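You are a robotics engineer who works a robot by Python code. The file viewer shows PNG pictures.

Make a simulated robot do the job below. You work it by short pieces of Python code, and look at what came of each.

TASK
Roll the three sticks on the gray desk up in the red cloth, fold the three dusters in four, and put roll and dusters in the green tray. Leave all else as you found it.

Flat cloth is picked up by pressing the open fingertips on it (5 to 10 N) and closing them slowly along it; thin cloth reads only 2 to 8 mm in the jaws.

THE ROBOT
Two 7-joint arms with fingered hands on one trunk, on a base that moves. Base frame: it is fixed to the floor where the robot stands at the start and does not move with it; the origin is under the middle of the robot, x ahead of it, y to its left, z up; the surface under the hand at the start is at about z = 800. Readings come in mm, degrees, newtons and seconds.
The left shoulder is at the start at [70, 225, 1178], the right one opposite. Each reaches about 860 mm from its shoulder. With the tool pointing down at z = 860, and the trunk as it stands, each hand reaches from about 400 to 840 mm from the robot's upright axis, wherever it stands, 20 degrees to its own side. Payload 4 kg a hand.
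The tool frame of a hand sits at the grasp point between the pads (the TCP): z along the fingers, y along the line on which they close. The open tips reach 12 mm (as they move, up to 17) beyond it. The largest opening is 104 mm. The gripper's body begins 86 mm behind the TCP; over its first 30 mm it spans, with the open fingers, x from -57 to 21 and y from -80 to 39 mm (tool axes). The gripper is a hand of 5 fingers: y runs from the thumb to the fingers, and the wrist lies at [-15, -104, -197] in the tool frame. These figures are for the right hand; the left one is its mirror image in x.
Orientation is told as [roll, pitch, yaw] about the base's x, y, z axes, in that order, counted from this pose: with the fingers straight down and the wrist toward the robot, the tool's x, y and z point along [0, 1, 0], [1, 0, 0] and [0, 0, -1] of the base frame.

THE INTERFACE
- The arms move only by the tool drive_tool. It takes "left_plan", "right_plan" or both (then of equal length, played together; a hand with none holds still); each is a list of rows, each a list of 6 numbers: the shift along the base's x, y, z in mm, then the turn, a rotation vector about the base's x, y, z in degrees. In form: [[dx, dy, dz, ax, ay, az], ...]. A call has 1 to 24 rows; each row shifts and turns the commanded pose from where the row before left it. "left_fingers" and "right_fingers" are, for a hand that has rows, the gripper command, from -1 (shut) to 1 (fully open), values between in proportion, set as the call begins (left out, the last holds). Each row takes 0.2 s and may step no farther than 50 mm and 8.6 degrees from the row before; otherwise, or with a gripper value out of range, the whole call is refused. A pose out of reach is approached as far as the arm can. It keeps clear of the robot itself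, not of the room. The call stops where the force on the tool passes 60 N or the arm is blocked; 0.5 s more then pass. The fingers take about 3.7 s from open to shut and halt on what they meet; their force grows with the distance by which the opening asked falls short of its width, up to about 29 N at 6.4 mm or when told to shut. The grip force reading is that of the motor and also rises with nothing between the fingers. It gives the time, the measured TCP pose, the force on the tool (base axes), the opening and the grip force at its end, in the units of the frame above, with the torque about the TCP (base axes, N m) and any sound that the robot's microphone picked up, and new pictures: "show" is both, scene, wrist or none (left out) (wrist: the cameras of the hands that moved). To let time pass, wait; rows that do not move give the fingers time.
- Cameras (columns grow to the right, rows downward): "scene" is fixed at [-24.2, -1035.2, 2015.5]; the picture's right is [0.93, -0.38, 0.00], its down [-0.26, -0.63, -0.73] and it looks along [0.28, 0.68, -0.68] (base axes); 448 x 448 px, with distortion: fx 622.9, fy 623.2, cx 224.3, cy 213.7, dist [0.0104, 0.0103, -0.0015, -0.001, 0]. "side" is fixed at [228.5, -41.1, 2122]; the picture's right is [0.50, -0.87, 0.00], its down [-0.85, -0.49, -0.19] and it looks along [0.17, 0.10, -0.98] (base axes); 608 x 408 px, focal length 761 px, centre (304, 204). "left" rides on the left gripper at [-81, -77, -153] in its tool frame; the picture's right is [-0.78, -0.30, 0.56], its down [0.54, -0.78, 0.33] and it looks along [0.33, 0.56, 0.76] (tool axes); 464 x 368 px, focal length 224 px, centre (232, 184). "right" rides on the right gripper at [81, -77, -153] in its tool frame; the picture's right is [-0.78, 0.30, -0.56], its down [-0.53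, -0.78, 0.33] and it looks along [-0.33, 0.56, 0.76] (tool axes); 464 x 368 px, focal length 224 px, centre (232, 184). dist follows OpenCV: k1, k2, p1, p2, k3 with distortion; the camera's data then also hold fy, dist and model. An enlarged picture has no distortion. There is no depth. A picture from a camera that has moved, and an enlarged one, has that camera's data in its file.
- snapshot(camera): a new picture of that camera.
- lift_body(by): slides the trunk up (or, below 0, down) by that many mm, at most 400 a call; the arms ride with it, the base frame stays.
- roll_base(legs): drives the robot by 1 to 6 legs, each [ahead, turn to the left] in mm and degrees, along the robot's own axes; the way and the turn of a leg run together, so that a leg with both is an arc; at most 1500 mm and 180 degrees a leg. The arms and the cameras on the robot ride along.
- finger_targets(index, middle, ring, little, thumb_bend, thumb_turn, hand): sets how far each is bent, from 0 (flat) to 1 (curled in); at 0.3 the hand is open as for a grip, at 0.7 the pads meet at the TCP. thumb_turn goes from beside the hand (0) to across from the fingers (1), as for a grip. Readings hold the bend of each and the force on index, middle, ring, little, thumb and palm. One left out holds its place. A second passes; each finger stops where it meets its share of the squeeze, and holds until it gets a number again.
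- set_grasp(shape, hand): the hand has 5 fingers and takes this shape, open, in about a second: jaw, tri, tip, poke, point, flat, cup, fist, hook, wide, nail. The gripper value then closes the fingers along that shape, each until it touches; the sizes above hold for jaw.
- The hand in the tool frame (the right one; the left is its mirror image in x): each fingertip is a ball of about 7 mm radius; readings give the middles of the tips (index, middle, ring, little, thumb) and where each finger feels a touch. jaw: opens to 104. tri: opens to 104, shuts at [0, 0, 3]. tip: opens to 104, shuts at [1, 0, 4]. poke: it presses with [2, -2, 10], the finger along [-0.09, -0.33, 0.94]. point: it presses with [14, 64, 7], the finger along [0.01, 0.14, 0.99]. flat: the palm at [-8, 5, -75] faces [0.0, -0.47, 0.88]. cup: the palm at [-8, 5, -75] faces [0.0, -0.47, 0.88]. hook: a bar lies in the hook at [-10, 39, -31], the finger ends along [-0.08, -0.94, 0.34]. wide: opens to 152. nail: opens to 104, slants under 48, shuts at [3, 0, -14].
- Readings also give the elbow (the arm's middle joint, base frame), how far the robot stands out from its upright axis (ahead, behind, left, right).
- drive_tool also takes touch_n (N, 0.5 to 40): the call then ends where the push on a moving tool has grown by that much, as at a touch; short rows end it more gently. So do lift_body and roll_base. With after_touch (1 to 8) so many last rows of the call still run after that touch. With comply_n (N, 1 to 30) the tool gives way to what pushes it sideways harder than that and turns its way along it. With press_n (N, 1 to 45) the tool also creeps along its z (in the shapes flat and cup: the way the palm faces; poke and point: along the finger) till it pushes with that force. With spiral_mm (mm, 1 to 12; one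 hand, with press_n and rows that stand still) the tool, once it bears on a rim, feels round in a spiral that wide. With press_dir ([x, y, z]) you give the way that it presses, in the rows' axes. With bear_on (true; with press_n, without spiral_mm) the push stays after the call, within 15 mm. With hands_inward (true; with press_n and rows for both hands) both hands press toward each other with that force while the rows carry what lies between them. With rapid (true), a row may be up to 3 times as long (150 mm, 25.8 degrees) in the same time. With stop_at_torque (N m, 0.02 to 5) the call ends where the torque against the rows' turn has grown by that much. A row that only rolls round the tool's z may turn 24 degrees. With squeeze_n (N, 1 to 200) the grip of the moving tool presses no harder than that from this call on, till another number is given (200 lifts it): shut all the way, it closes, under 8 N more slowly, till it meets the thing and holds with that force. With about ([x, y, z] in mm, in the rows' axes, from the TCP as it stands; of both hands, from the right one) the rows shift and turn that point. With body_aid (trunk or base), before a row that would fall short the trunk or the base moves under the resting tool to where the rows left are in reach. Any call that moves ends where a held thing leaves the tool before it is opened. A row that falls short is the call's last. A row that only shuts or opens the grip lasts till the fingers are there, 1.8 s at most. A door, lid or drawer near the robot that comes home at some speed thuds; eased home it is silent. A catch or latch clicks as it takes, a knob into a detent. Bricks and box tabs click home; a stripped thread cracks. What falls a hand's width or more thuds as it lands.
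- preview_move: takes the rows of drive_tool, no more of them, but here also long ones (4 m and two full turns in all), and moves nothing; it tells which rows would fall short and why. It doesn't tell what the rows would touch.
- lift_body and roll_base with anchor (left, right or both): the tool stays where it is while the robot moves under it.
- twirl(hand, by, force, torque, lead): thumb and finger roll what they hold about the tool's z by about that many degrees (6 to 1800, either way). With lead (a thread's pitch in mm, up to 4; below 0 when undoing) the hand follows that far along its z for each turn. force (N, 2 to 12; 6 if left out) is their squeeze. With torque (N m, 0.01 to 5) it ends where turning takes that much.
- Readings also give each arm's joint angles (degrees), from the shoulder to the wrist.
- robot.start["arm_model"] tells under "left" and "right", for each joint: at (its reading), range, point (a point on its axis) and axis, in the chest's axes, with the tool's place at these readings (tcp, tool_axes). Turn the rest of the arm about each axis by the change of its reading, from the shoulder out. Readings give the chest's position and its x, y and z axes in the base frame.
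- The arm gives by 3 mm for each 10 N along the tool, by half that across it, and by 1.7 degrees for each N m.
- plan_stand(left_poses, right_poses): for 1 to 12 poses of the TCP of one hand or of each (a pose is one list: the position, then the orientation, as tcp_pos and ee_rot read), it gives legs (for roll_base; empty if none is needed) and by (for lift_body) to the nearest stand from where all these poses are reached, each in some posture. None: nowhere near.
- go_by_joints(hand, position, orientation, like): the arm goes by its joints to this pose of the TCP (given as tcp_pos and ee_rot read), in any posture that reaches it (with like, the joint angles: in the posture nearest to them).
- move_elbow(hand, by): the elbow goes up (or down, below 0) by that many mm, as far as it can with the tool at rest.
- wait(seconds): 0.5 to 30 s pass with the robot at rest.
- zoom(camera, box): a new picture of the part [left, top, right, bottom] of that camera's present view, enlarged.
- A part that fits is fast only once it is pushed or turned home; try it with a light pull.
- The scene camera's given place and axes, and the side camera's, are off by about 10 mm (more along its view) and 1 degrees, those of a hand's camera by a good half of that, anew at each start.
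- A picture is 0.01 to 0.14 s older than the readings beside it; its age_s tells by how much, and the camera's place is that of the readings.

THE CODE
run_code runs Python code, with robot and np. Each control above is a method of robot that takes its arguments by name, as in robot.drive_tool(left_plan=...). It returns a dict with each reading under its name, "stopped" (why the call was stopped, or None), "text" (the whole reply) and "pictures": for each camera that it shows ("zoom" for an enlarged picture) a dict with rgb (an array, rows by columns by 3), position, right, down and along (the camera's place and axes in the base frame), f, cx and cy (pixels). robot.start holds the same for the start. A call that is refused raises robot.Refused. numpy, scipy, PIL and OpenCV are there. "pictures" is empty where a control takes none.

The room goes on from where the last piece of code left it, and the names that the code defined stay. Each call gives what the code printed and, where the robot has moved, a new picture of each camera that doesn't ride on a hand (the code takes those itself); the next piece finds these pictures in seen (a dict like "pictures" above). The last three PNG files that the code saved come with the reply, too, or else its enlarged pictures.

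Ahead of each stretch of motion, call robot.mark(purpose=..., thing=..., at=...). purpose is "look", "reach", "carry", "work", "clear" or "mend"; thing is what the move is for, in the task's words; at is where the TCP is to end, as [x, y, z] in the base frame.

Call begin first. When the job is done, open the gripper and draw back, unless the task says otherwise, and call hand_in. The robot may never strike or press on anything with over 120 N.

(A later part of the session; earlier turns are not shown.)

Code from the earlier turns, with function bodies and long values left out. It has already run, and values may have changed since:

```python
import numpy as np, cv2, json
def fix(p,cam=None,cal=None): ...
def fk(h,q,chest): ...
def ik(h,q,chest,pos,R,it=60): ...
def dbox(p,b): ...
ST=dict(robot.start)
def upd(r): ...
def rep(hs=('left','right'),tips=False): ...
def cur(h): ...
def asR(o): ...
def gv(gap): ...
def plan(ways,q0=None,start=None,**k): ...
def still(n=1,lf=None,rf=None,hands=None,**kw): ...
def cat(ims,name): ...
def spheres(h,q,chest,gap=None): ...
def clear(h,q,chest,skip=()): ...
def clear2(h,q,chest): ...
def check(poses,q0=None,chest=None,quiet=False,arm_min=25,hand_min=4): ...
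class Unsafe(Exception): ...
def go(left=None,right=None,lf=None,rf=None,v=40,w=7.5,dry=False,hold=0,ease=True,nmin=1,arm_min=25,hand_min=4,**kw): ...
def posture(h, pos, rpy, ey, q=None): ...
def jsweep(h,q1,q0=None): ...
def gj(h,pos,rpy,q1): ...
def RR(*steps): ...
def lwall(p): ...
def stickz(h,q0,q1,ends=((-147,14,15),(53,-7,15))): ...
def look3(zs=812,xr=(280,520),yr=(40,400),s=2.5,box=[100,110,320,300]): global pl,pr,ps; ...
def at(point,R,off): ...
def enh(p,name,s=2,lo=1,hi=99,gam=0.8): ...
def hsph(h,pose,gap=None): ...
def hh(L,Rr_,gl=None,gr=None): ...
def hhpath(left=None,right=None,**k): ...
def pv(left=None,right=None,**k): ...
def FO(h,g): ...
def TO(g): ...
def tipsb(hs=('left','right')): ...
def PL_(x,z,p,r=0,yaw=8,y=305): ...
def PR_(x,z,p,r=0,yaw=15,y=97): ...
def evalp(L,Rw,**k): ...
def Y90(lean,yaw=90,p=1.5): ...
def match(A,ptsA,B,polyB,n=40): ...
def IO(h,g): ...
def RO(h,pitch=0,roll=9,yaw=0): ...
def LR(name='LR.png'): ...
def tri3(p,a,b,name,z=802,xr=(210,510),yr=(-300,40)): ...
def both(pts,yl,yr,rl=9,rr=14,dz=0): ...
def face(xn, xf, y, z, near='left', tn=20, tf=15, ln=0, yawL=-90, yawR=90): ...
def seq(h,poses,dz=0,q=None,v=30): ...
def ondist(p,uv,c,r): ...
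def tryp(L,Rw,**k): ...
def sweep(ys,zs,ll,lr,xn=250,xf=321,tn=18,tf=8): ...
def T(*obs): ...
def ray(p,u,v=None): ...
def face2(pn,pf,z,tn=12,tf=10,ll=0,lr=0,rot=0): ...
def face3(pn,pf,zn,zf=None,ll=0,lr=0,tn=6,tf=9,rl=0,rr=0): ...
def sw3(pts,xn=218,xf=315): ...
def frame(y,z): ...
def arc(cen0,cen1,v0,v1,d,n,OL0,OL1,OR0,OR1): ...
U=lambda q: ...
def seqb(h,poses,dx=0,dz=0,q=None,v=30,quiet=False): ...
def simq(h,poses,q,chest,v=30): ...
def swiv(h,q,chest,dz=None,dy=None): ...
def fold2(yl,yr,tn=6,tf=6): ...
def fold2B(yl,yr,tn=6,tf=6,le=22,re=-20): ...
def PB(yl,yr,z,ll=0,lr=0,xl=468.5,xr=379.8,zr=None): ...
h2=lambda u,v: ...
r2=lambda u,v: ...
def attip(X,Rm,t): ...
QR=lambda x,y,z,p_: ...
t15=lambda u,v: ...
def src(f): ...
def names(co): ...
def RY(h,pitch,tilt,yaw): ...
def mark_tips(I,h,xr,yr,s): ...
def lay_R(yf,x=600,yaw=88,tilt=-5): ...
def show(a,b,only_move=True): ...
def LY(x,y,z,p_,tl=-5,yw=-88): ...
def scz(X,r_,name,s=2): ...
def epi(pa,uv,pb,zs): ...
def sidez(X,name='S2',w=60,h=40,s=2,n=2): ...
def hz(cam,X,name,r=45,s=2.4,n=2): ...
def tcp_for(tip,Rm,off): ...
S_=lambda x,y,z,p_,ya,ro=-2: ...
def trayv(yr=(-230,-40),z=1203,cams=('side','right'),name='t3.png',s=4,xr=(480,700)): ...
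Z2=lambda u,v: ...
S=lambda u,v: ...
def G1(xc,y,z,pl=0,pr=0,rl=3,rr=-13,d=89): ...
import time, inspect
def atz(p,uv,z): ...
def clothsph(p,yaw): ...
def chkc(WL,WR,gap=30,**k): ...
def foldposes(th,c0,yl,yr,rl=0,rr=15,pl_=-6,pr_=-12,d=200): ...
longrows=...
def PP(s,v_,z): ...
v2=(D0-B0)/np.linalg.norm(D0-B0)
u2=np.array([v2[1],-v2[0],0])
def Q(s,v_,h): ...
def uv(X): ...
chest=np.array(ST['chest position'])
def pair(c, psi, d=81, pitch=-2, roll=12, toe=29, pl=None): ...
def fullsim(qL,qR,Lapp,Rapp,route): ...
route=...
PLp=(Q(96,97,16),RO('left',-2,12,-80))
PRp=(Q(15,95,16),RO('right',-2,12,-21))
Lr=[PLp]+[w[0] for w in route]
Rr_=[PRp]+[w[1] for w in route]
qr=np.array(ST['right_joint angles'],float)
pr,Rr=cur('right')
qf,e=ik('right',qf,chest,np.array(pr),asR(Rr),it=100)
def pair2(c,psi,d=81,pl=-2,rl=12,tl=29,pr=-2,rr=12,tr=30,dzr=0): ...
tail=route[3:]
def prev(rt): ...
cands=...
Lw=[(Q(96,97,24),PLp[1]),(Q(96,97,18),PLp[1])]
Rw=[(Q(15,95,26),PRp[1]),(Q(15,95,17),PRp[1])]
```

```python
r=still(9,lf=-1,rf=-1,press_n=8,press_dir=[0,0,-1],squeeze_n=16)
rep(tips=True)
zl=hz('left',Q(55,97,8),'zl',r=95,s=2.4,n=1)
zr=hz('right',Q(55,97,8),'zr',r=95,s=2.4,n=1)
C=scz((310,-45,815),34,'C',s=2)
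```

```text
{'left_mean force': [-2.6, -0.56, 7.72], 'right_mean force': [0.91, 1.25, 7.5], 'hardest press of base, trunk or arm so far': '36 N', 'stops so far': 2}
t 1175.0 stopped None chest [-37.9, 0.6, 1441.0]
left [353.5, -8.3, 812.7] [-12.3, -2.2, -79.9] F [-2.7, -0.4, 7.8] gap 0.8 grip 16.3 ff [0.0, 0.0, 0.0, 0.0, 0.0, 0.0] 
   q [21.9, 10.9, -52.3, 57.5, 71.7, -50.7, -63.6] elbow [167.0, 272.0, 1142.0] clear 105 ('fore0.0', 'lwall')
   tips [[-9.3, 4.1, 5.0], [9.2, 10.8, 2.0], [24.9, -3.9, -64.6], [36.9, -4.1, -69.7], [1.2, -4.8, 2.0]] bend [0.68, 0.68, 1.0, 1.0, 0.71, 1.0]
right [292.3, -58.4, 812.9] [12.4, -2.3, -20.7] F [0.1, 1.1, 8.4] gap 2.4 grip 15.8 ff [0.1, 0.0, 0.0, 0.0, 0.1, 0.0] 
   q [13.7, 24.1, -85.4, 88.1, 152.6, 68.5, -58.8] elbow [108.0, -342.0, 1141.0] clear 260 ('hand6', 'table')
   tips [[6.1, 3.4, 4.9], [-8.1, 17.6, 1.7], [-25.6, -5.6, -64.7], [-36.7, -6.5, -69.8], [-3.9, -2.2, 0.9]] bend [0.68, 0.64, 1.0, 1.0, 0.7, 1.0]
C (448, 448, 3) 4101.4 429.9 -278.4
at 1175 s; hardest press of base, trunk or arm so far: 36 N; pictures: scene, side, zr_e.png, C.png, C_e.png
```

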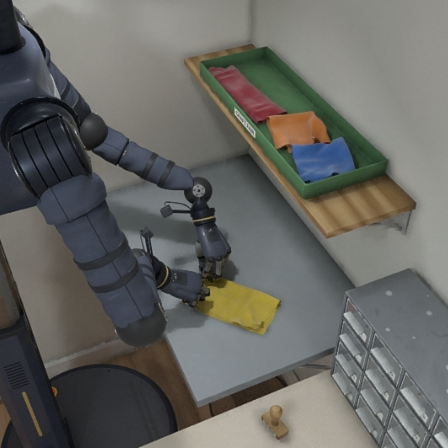

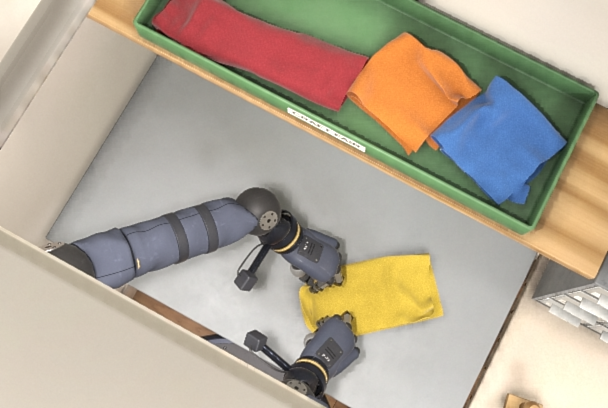

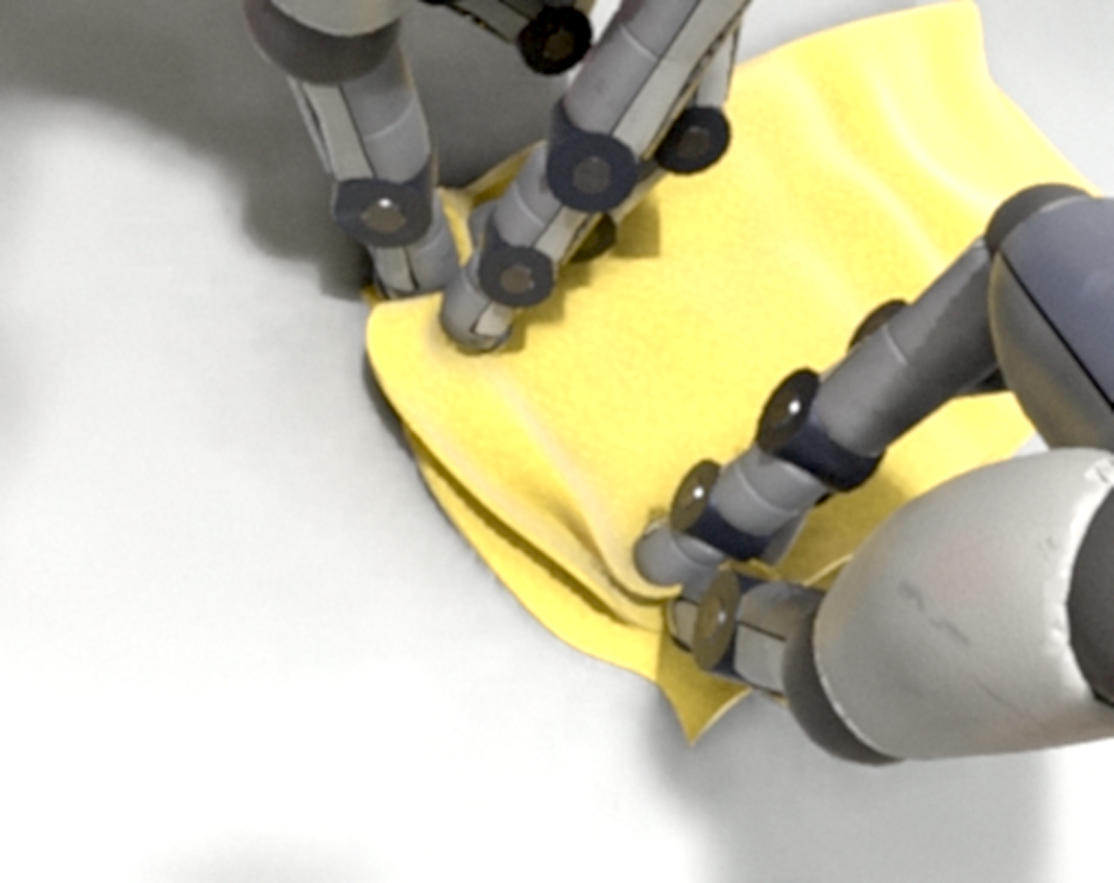

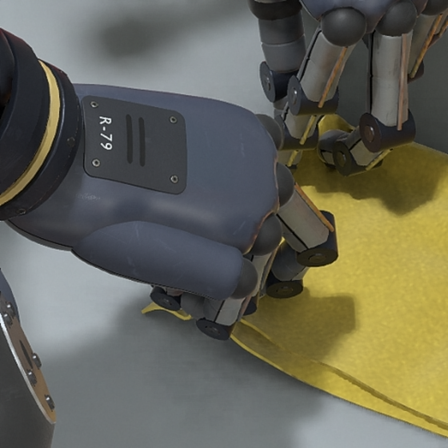

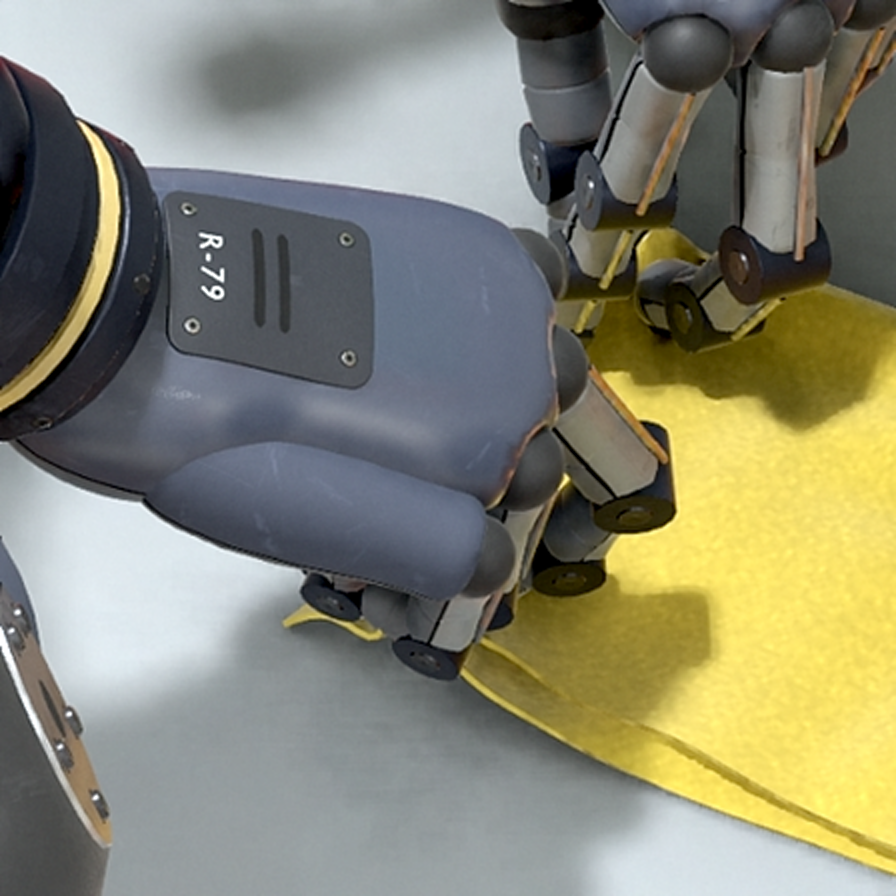

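```python
robot.mark(purpose='carry',thing='yellow duster (to the tray, for the second fold)',at=[532,-12,1455])
Lw=[(Q(96,97,24),PLp[1]),(Q(96,84,56),RO('left',-3,12,-79))]
Rw=[(Q(16,96,24),PRp[1]),(Q(15,83,56),RO('right',-5,15,-17))]
r=go(Lw,Rw,v=8,hand_min=0)
time.sleep(0.8)
rep(tips=True)
zl=hz('left',Q(55,85,35),'zl',r=110,s=2.4,n=1)
zr=hz('right',Q(55,85,35),'zr',r=110,s=2.4,n=1)
C=scz((320,-60,825),45,'C',s=2)
enh(zl,'zl_e',s=2.2); enh(zr,'zr_e',s=2.2); enh(C,'C_e',s=2)
```

```text
t 1176.8 stopped None chest [-36.4, -0.0, 1441.0]
left [360.4, -18.3, 851.4] [-11.9, -2.9, -79.1] F [-2.3, -2.5, -0.7] gap 0.8 grip 16.1 ff [0.0, 0.0, 0.0, 0.0, 0.0, 0.0] 
   q [22.0, 13.5, -52.6, 67.3, 68.2, -52.9, -54.6] elbow [167.0, 287.0, 1145.0] clear 90 ('fore0.0', 'lwall')
   tips [[-9.3, 4.1, 5.0], [8.9, 10.9, 1.8], [24.9, -3.9, -64.6], [36.9, -4.1, -69.7], [0.5, -4.2, 2.3]] bend [0.68, 0.69, 1.0, 1.0, 0.71, 1.0]
right [299.2, -70.7, 853.5] [15.1, -4.9, -17.3] F [2.3, 2.6, 2.6] gap 0.4 grip 15.6 ff [0.0, 0.0, 0.0, 0.0, 0.0, 0.0] 
   q [14.3, 30.6, -85.6, 98.2, 150.2, 68.4, -60.7] elbow [108.0, -376.0, 1156.0] clear 264 ('hand3', 'table')
   tips [[4.0, 2.3, 4.1], [-8.9, 16.7, 2.9], [-25.6, -5.6, -64.7], [-36.7, -6.5, -69.8], [-7.3, -0.7, 1.1]] bend [0.69, 0.64, 1.0, 1.0, 0.7, 1.0]
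C (448, 448, 3) 3100.0 349.8 -156.0
at 1177 s; hardest press of base, trunk or arm so far: 36 N; pictures: scene, side, zl_e.png, zr_e.png, C_e.png
```

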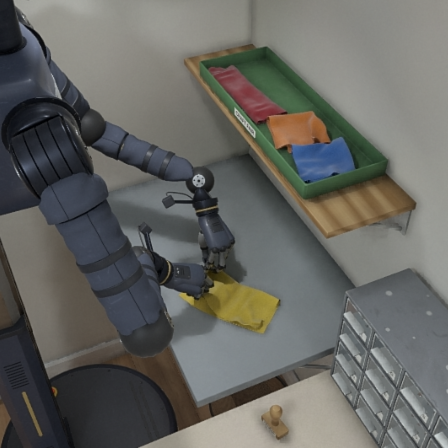

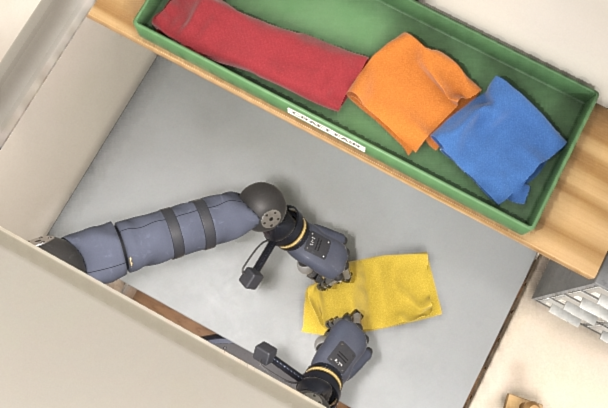

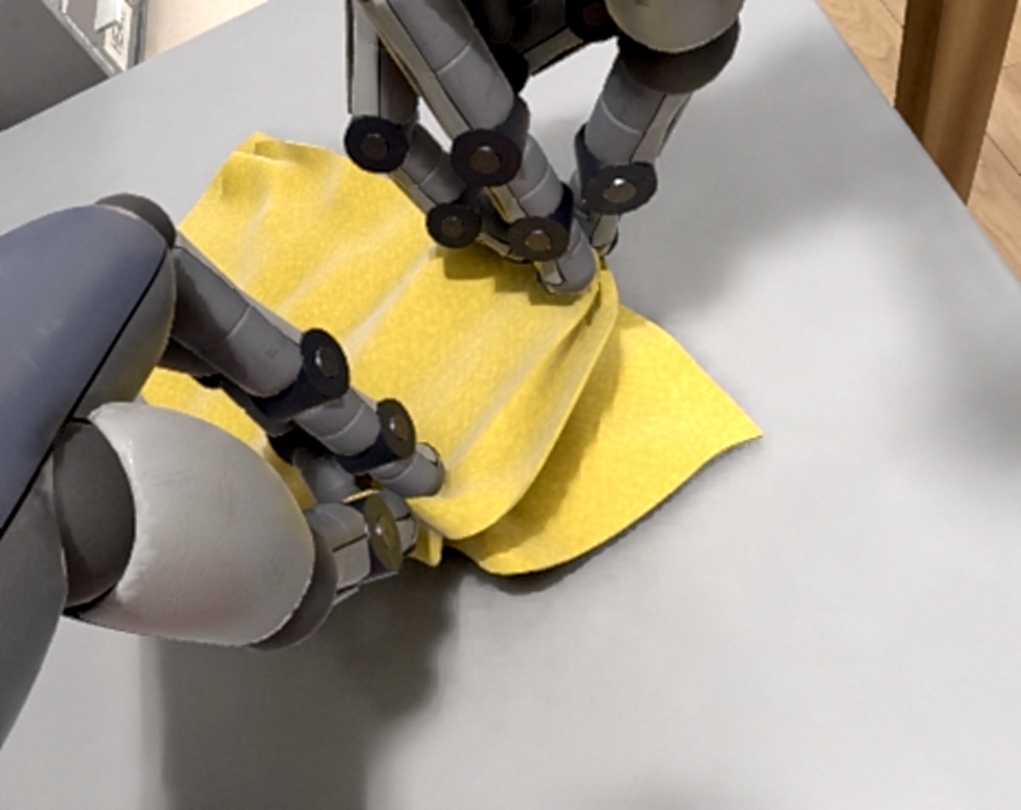

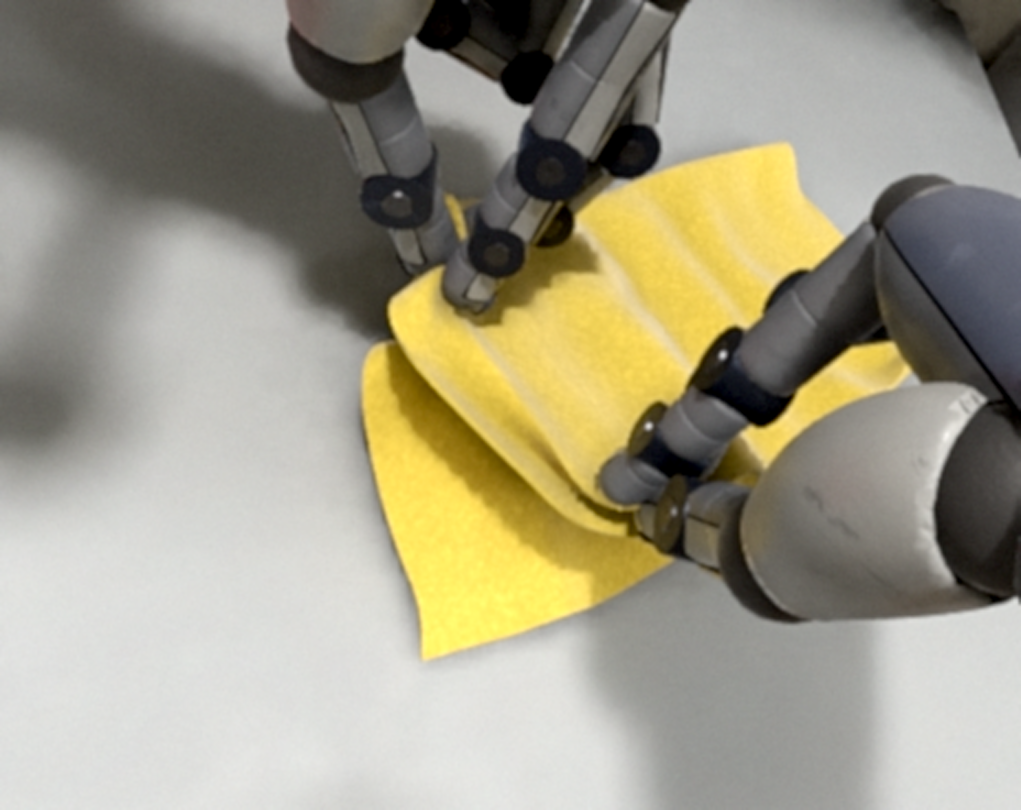

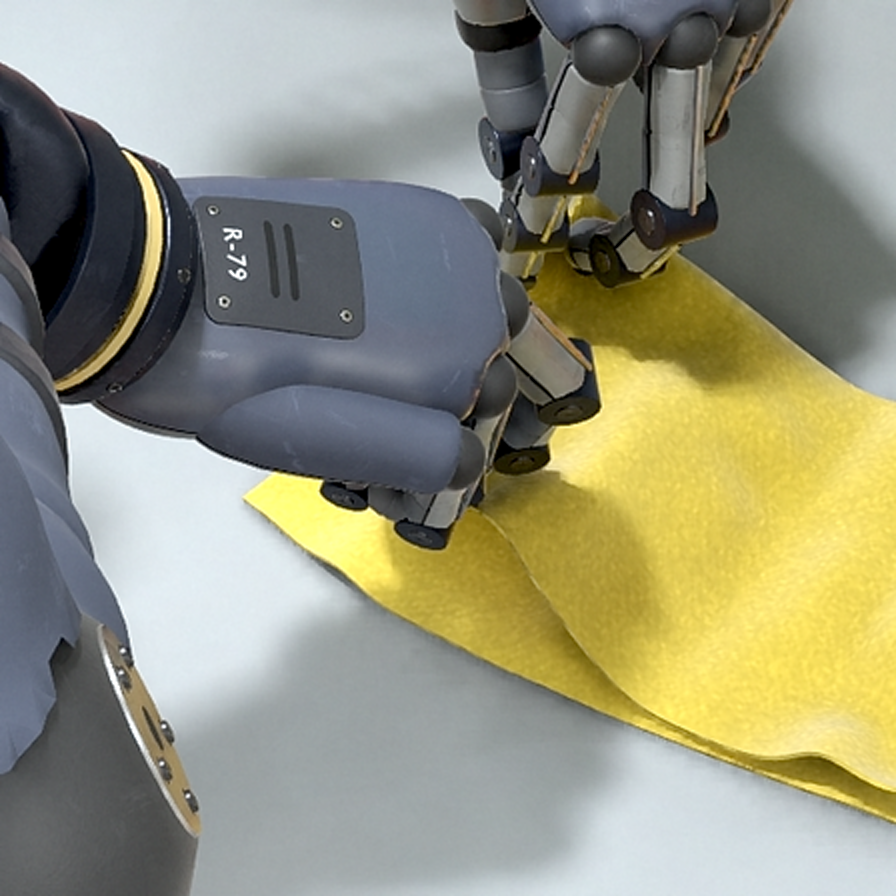

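```python
X,e=T((zl,(762/2.2,435/2.2)),(zr,(424/2.2,660/2.2)),(C,(243/2,496/2))); print('D',X,e,uv(X))
for px in [(505,575),(650,510),(640,315),(690,360)]:
    X=atz(fix(zl),(px[0]/2.2,px[1]/2.2),802); print(px,X.round(0),uv(X), uv(atz(zl,(px[0]/2.2,px[1]/2.2),802)))
pr,_=cur('right'); pl,_=cur('left'); print(uv(pl),uv(pr))
zr2=hz('right',np.array(pr)+[0,0,-8],'zr2',r=40,s=2.2,n=2)
zl2=hz('left',np.array(pr)+[0,0,-8],'zl2',r=40,s=2.2,n=2)
S3=sidez((370,-100,806),w=85,h=57,s=2,n=1,name='S3')
```

```text
D [273.2 -32.7 802.1] [0.1, 0.3, 0.2] [ 17.9 127.7   2.1]
(505, 575) [347. -13. 802.] [87.9 97.8  2. ] [87.2 97.6  2. ]
(650, 510) [305. -20. 802.] [ 50.5 117.8   2. ] [ 50.5 117.2   2. ]
(640, 315) [291. -79. 802.] [ 2.7 80.3  2. ] [ 3.6 80.4  2. ]
(690, 360) [282. -60. 802.] [  8.1 101.    2. ] [  8.9 100.7   2. ]
[95.1 84.7 51.4] [14.6 81.8 53.5]
at 1177 s; hardest press of base, trunk or arm so far: 36 N; pictures: zr2_e.png, zl2_e.png, S3_e.png
```

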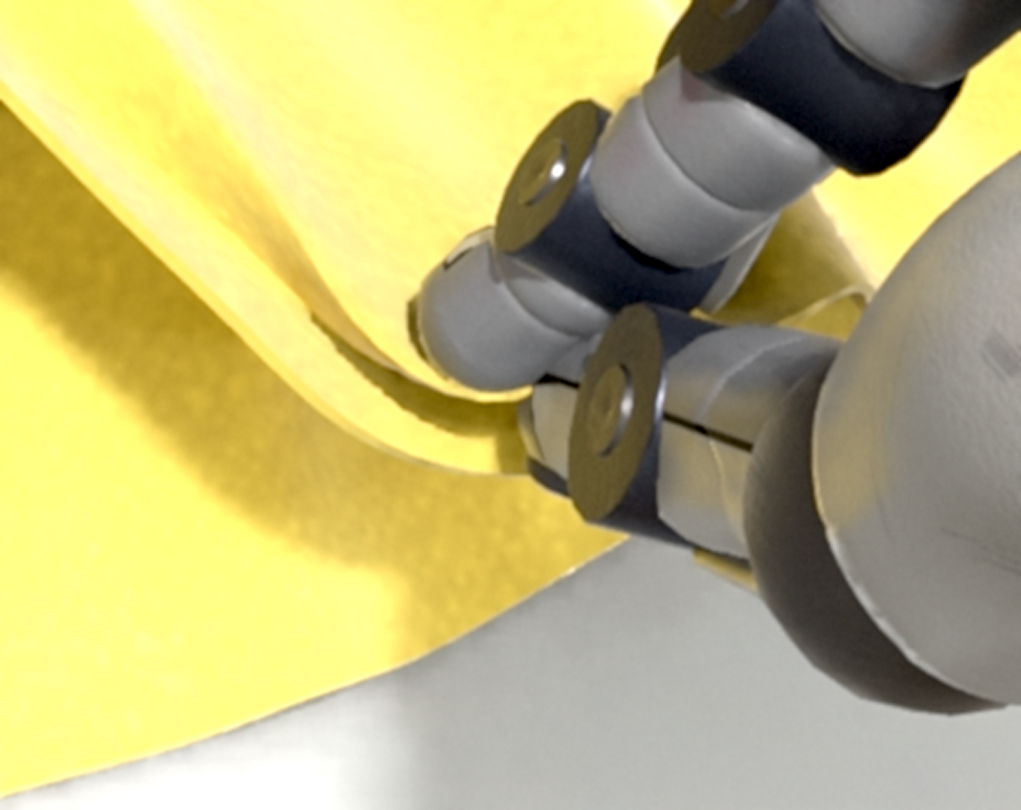

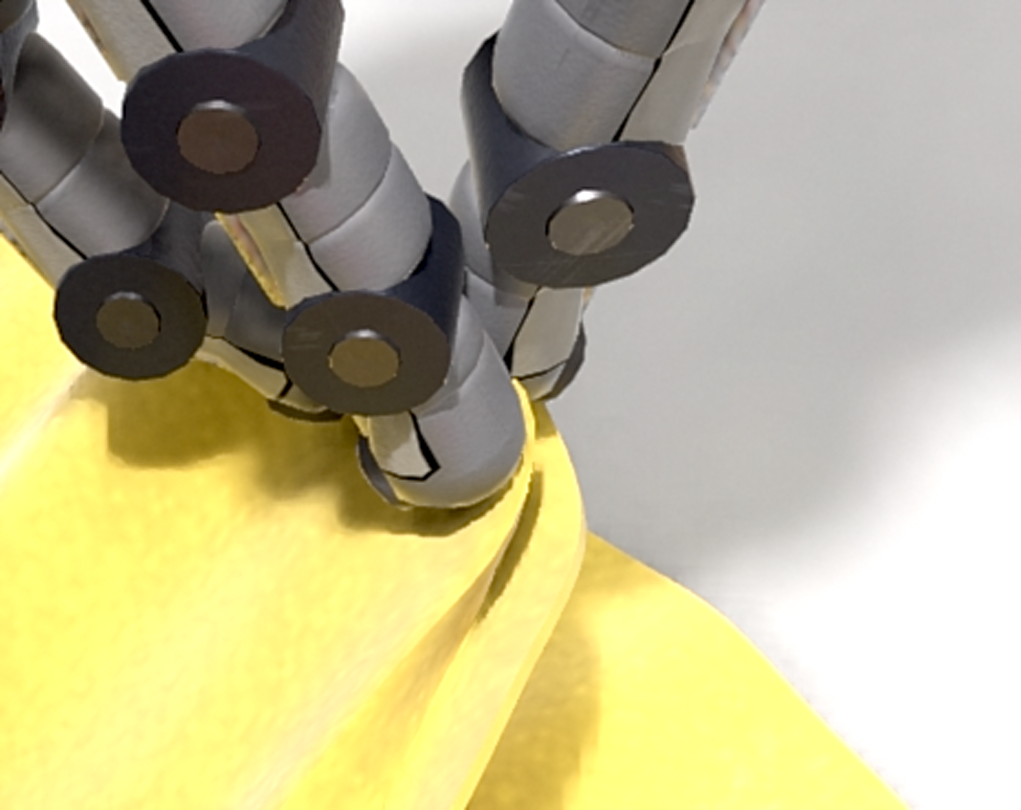

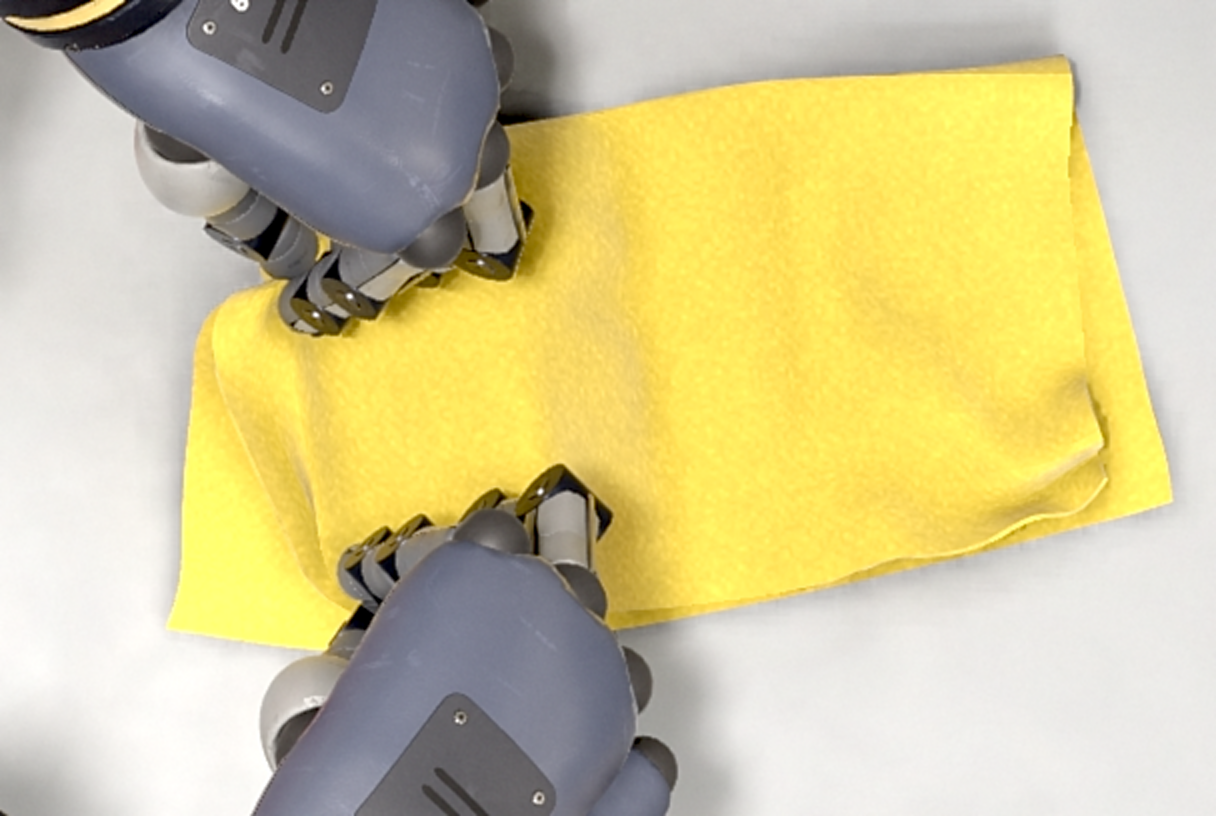

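```python
OLh=RO('left',-2,19,-80); ORh=RO('right',-1,4,-12)
for d_ in (80,84,88): print(d_,hh((Q(102,97,17),OLh),(Q(102-d_,96,15),ORh),0,45))
robot.mark(purpose='mend',thing='yellow duster (pinch both layers)',at=Q(20,95,15).round(0).tolist())
Lw=[(Q(102,97,18),OLh)]; Rw=[(Q(20,93,27),ORh)]
print(evalp(Lw,Rw,v=8,w=4))
r=go(Lw,Rw,v=8,w=4,hand_min=0)
time.sleep(0.8)
rep()
zl=hz('left',Q(45,95,12),'zl',r=90,s=2.4,n=1)
zr=hz('right',Q(45,95,12),'zr',r=90,s=2.4,n=1)
C=scz((310,-50,815),36,'C',s=2)
enh(zl,'zl_e',s=2.2); enh(zr,'zr_e',s=2.2); enh(C,'C_e',s=2)
```

```text
80 (32, 7, 7)
84 (36, 7, 7)
88 (40, 7, 7)
{'left': (93, 49, 284, 32, np.float64(0.0)), 'right': (207, 61, -342, 4, np.float64(0.0)), 'hh': (34, 7, 7)}
t 1178.5 stopped None chest [-36.8, 0.1, 1440.0]
left [357.1, -4.9, 818.3] [-19.0, -2.3, -79.8] F [-4.0, -5.0, 1.2] gap 0.8 grip 15.8 ff [0.0, 0.1, 0.0, 0.1, 0.0, 0.1] 
   q [24.9, 8.8, -50.3, 50.9, 76.7, -57.1, -65.9] elbow [184.0, 260.0, 1148.0] clear 117 ('fore0.0', 'lwall')
right [297.3, -58.5, 827.2] [3.9, -0.9, -11.8] F [4.9, 3.4, 1.9] gap 0.4 grip 15.9 ff [0.0, 0.1, 0.0, 0.0, 0.0, 0.0] 
   q [15.6, 24.2, -84.0, 91.9, 158.7, 71.2, -75.6] elbow [118.0, -342.0, 1143.0] clear 270 ('hand3', 'table')
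C (448, 448, 3) 3875.9 412.3 -256.8
at 1178 s; hardest press of base, trunk or arm so far: 36 N; pictures: scene, side, zl_e.png, zr_e.png, C_e.png
```

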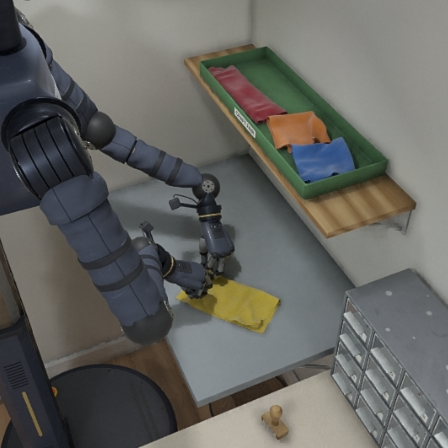

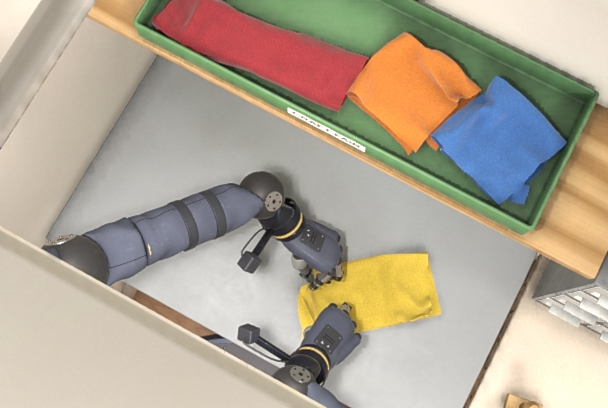

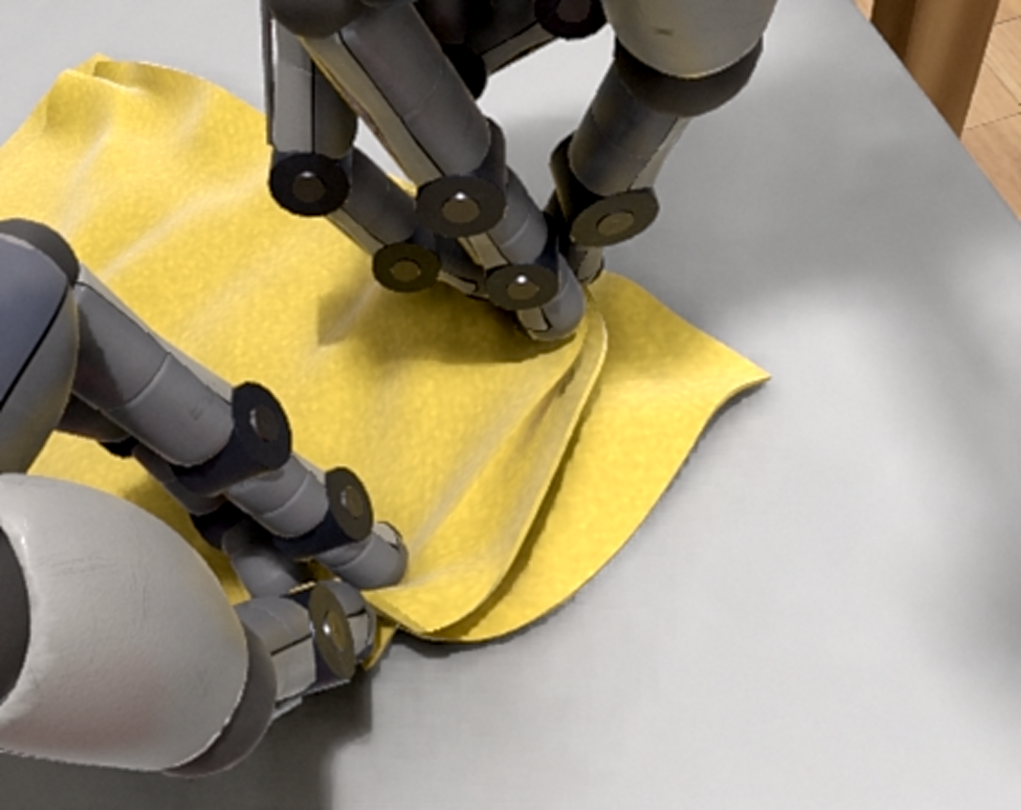

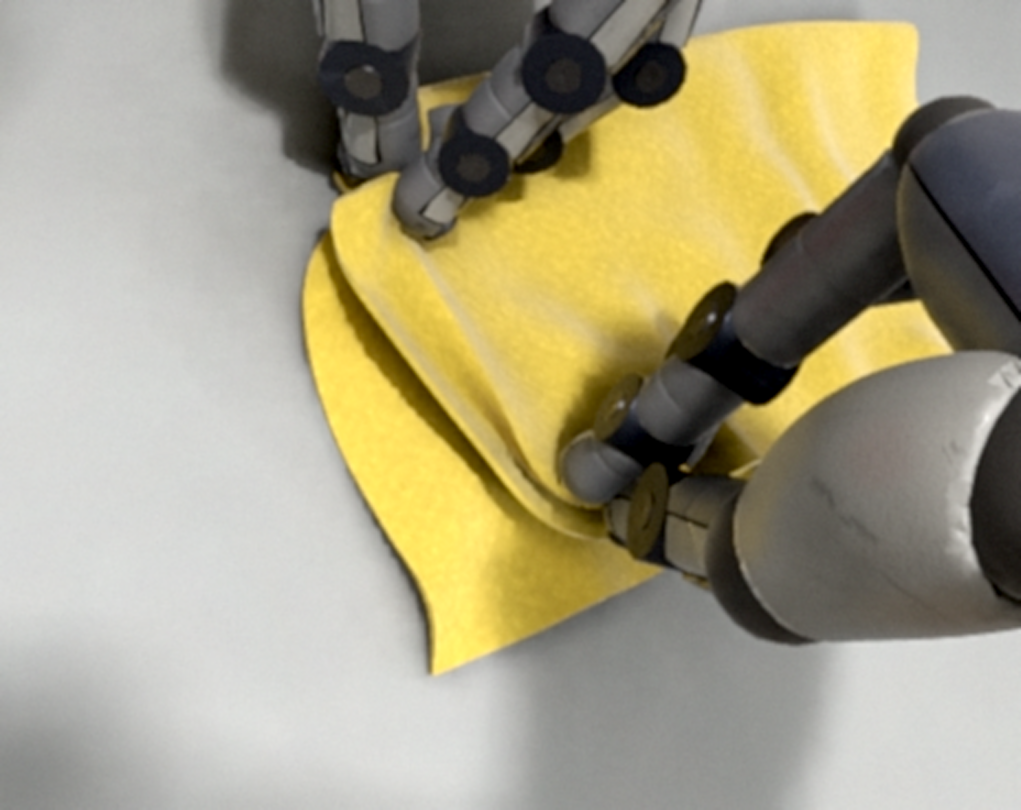

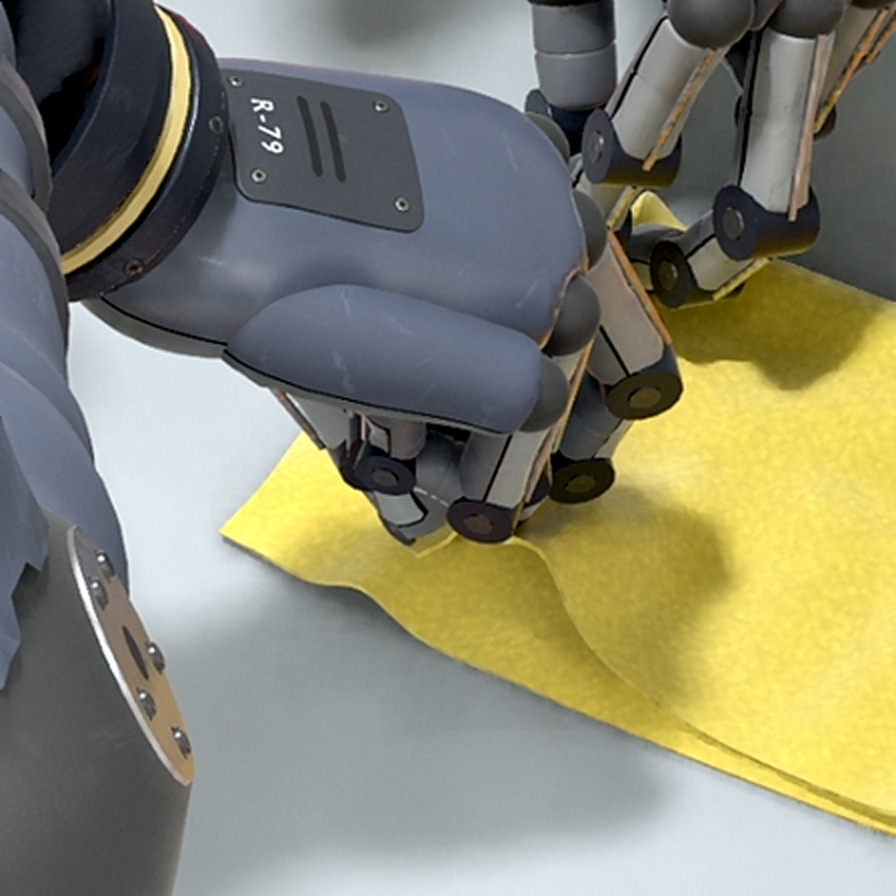

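```python
X,e=T((zl,(771/2.2,377/2.2)),(zr,(432/2.2,675/2.2)),(C,(220/2,534/2))); print('D',X,e,uv(X))
for px in [(690,325),(620,273),(660,490),(600,560),(500,636)]:
    print(px,uv(atz(zl,(px[0]/2.2,px[1]/2.2),802)))
for px in [(310,582),(420,640),(600,725),(800,805)]:
    print(px,uv(atz(C,(px[0]/2,px[1]/2),802)))
rep(('right',),True)
```

```text
D [263.4 -38.8 801.7] [0.2, 0.3, 0.1] [  6.4 129.    1.7]
(690, 325) [  3.6 108.6   2. ]
(620, 273) [-0.7 87.6  2. ]
(660, 490) [ 40.2 126.3   2. ]
(600, 560) [ 59.2 126.    2. ]
(500, 636) [ 83.  120.4   2. ]
(310, 582) [  3.8 106.1   2. ]
(420, 640) [ 1.2 78.7  2. ]
(600, 725) [-0.8 36.1  2. ]
(800, 805) [ 0.1 -8.6  2. ]
t 1178.5 stopped None chest [-36.8, 0.1, 1440.0]
right [297.3, -58.5, 827.2] [3.9, -0.9, -11.8] F [4.9, 3.4, 1.9] gap 0.4 grip 15.9 ff [0.0, 0.1, 0.0, 0.0, 0.0, 0.0] 
   q [15.6, 24.2, -84.0, 91.9, 158.7, 71.2, -75.6] elbow [118.0, -342.0, 1143.0] clear 270 ('hand3', 'table')
   tips [[4.0, 2.3, 4.1], [-8.9, 16.7, 2.9], [-25.6, -5.6, -64.7], [-36.7, -6.5, -69.8], [-7.3, -0.7, 1.1]] bend [0.69, 0.64, 1.0, 1.0, 0.7, 1.0]
at 1178 s; hardest press of base, trunk or arm so far: 36 N; pictures: none, as the robot has not moved
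```

```python
ORh=RO('right',-1,3,-12)
r=go(None,[(Q(27,99,16),ORh)],v=5,w=4,hand_min=0)
r=still(3,hands=['right'],press_n=4,press_dir=[0,0,-1])
rep(('right',),True)
dv=(-2*u2+4*v2)/7
r=upd(robot.drive_tool(right_plan=[list(dv)+[0,0,0]]*7+[[0]*6]*2,right_fingers=gv(37),press_n=4,press_dir=[0,0,-1]))
rep(tips=True)
zl=hz('left',Q(45,100,8),'zl',r=90,s=2.4,n=1)
zr=hz('right',Q(45,100,8),'zr',r=90,s=2.4,n=1)
C=scz((300,-45,810),32,'C',s=2)
enh(zl,'zl_e',s=2.2); enh(zr,'zr_e',s=2.2); enh(C,'C_e',s=2)
```

```text
{'left_mean force': [-2.71, -2.53, 0.42], 'right_mean force': [2.18, 1.21, 3.65], 'hardest press of base, trunk or arm so far': '36 N', 'stops so far': 2}
t 1180.4 stopped None chest [-36.3, -0.1, 1440.1]
right [297.0, -50.2, 815.4] [2.7, -0.9, -12.1] F [2.2, 1.0, 3.9] gap 0.1 grip 16.1 ff [0.0, 0.0, 0.0, 0.0, 0.0, 0.0] 
   q [11.5, 20.8, -78.7, 88.0, 155.8, 69.9, -79.3] elbow [100.0, -324.0, 1132.0] clear 275 ('hand3', 'table')
   tips [[4.0, 2.3, 4.1], [-8.9, 16.7, 2.9], [-25.6, -5.6, -64.7], [-36.7, -6.5, -69.8], [-7.7, 0.5, 0.6]] bend [0.7, 0.64, 1.0, 1.0, 0.7, 1.0]
t 1183.5 stopped None chest [-36.4, -0.1, 1440.2]
left [358.8, -3.4, 817.8] [-18.8, -2.2, -79.9] F [-1.2, -1.2, 0.4] gap 0.8 grip 16.2 ff [0.0, 0.1, 0.1, 0.1, 0.1, 0.1] 
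   q [25.0, 8.8, -50.3, 50.7, 76.7, -57.1, -66.1] elbow [184.0, 260.0, 1148.0] clear 117 ('fore0.0', 'lwall')
   tips [[-9.3, 3.5, 5.2], [8.9, 10.9, 1.8], [24.9, -3.9, -64.6], [36.9, -4.1, -69.7], [2.2, -4.0, 2.9]] bend [0.68, 0.69, 1.0, 1.0, 0.71, 1.0]
right [293.0, -48.6, 813.0] [2.7, -0.9, -12.0] F [1.4, -0.3, 4.2] gap 38.5 grip 0.0 ff [0.0, 0.1, 0.0, 0.0, 0.1, 0.0] 
   q [11.1, 20.5, -78.9, 87.6, 155.2, 69.9, -78.9] elbow [98.0, -322.0, 1131.0] clear 272 ('hand3', 'table')
   tips [[8.7, 24.9, 4.2], [-9.8, 24.9, 4.1], [-25.3, -6.9, -55.2], [-35.8, -8.8, -61.9], [-0.1, -25.9, 3.2]] bend [0.56, 0.56, 0.95, 0.96, 0.55, 1.0]
C (448, 448, 3) 4360.4 470.9 -324.3
at 1184 s; hardest press of base, trunk or arm so far: 36 N; pictures: scene, side, zl_e.png, zr_e.png, C_e.png
```

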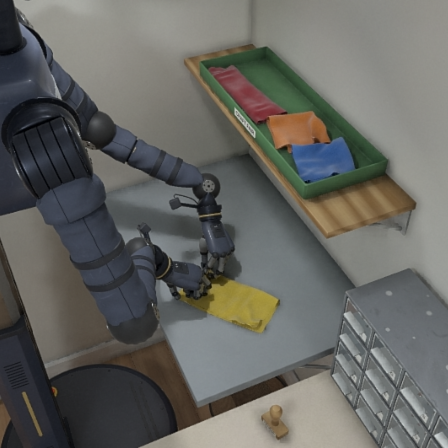

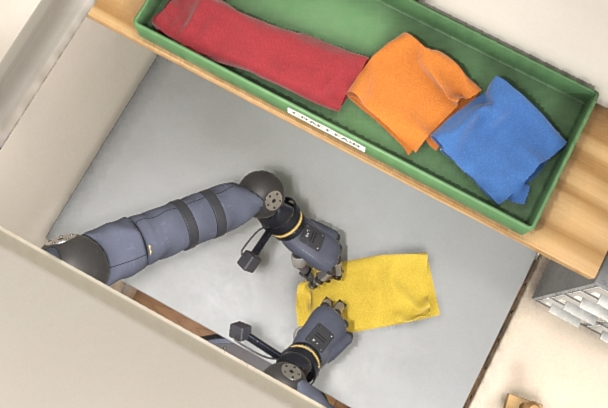

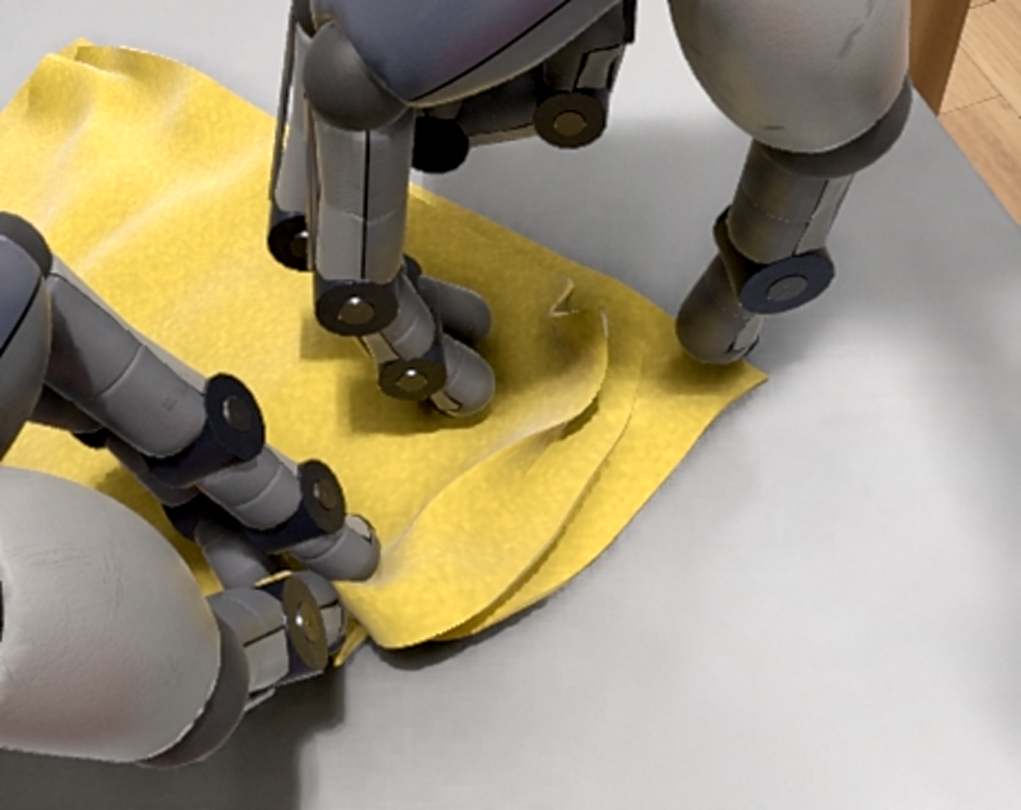

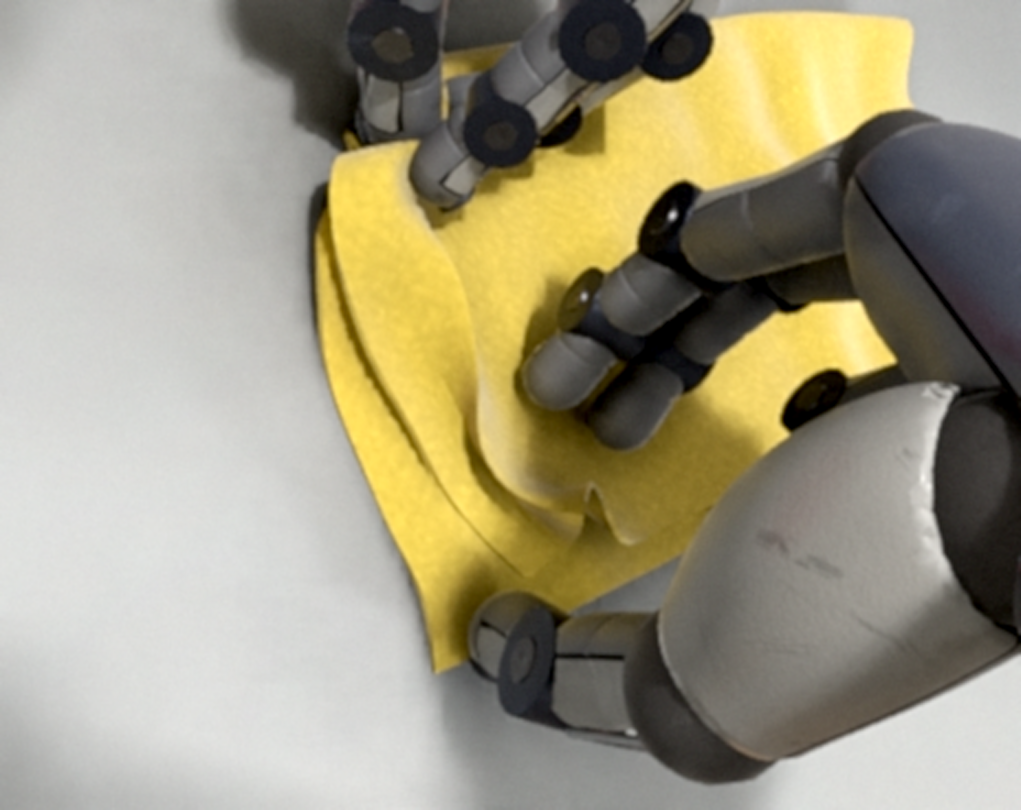

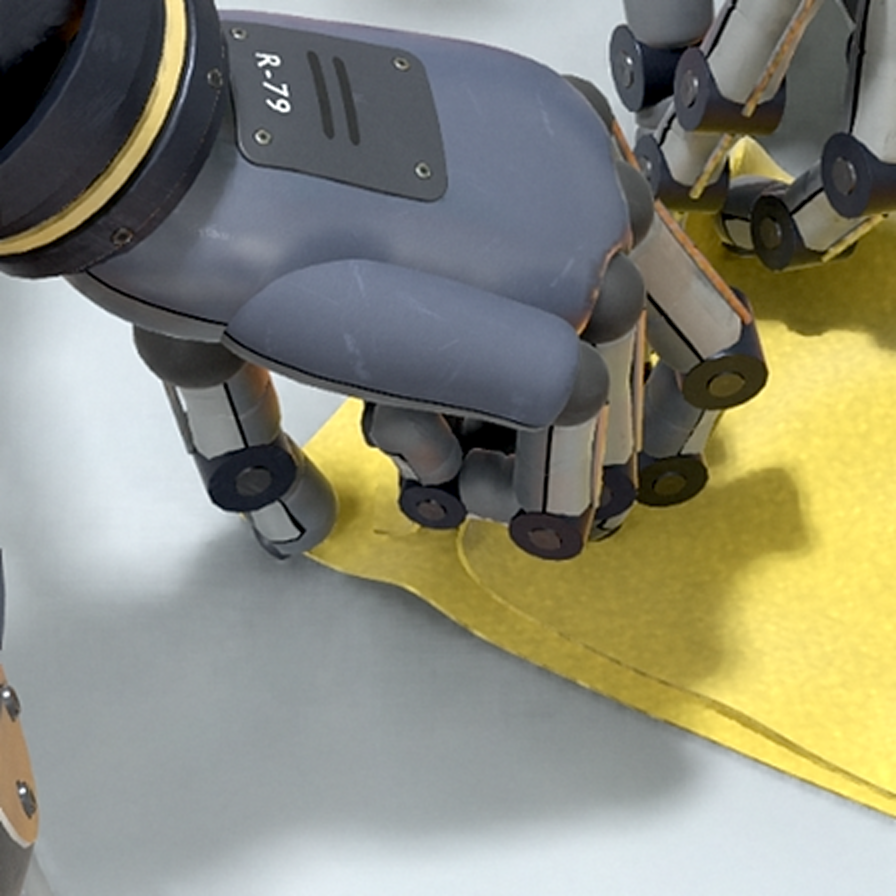

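```python
ORh=RO('right',-6,3,-14)
print(hh(cur('left'),(Q(30,100,14),ORh),0,38),hh(cur('left'),(Q(33,96,14),ORh),0,0))
r=go(None,[(Q(27,102,19),RO('right',-3,3,-13)),(Q(30,100,16),ORh)],v=3.5,w=3,hand_min=0)
r=still(6,hands=['right'],press_n=11,press_dir=[0,0,-1])
rep(('right',),True)
zl=hz('left',Q(30,103,8),'zl',r=70,s=2.2,n=1)
zr=hz('right',Q(30,103,8),'zr',r=70,s=2.2,n=1)
```

```text
(29, 0, 0) (27, 7, 7)
{'left_mean force': [-1.11, -1.24, 0.28], 'right_mean force': [-1.59, -1.07, 9.78], 'hardest press of base, trunk or arm so far': '36 N', 'stops so far': 2}
t 1186.4 stopped None chest [-37.2, 0.0, 1440.1]
right [299.4, -45.9, 815.4] [3.2, -5.8, -14.0] F [-1.7, -1.5, 10.7] gap 37.6 grip 0.0 ff [0.0, 0.1, 0.0, 0.0, 0.0, 0.0] 
   q [10.0, 18.8, -79.2, 85.5, 148.6, 71.5, -74.7] elbow [92.0, -313.0, 1127.0] clear 276 ('hand3', 'table')
   tips [[8.7, 24.9, 4.2], [-9.8, 24.9, 4.1], [-25.3, -6.9, -55.2], [-35.8, -8.8, -61.9], [-0.5, -26.1, 3.2]] bend [0.56, 0.56, 0.95, 0.96, 0.56, 1.0]
at 1186 s; hardest press of base, trunk or arm so far: 36 N; pictures: scene, side, zl_e.png, zr_e.png
```

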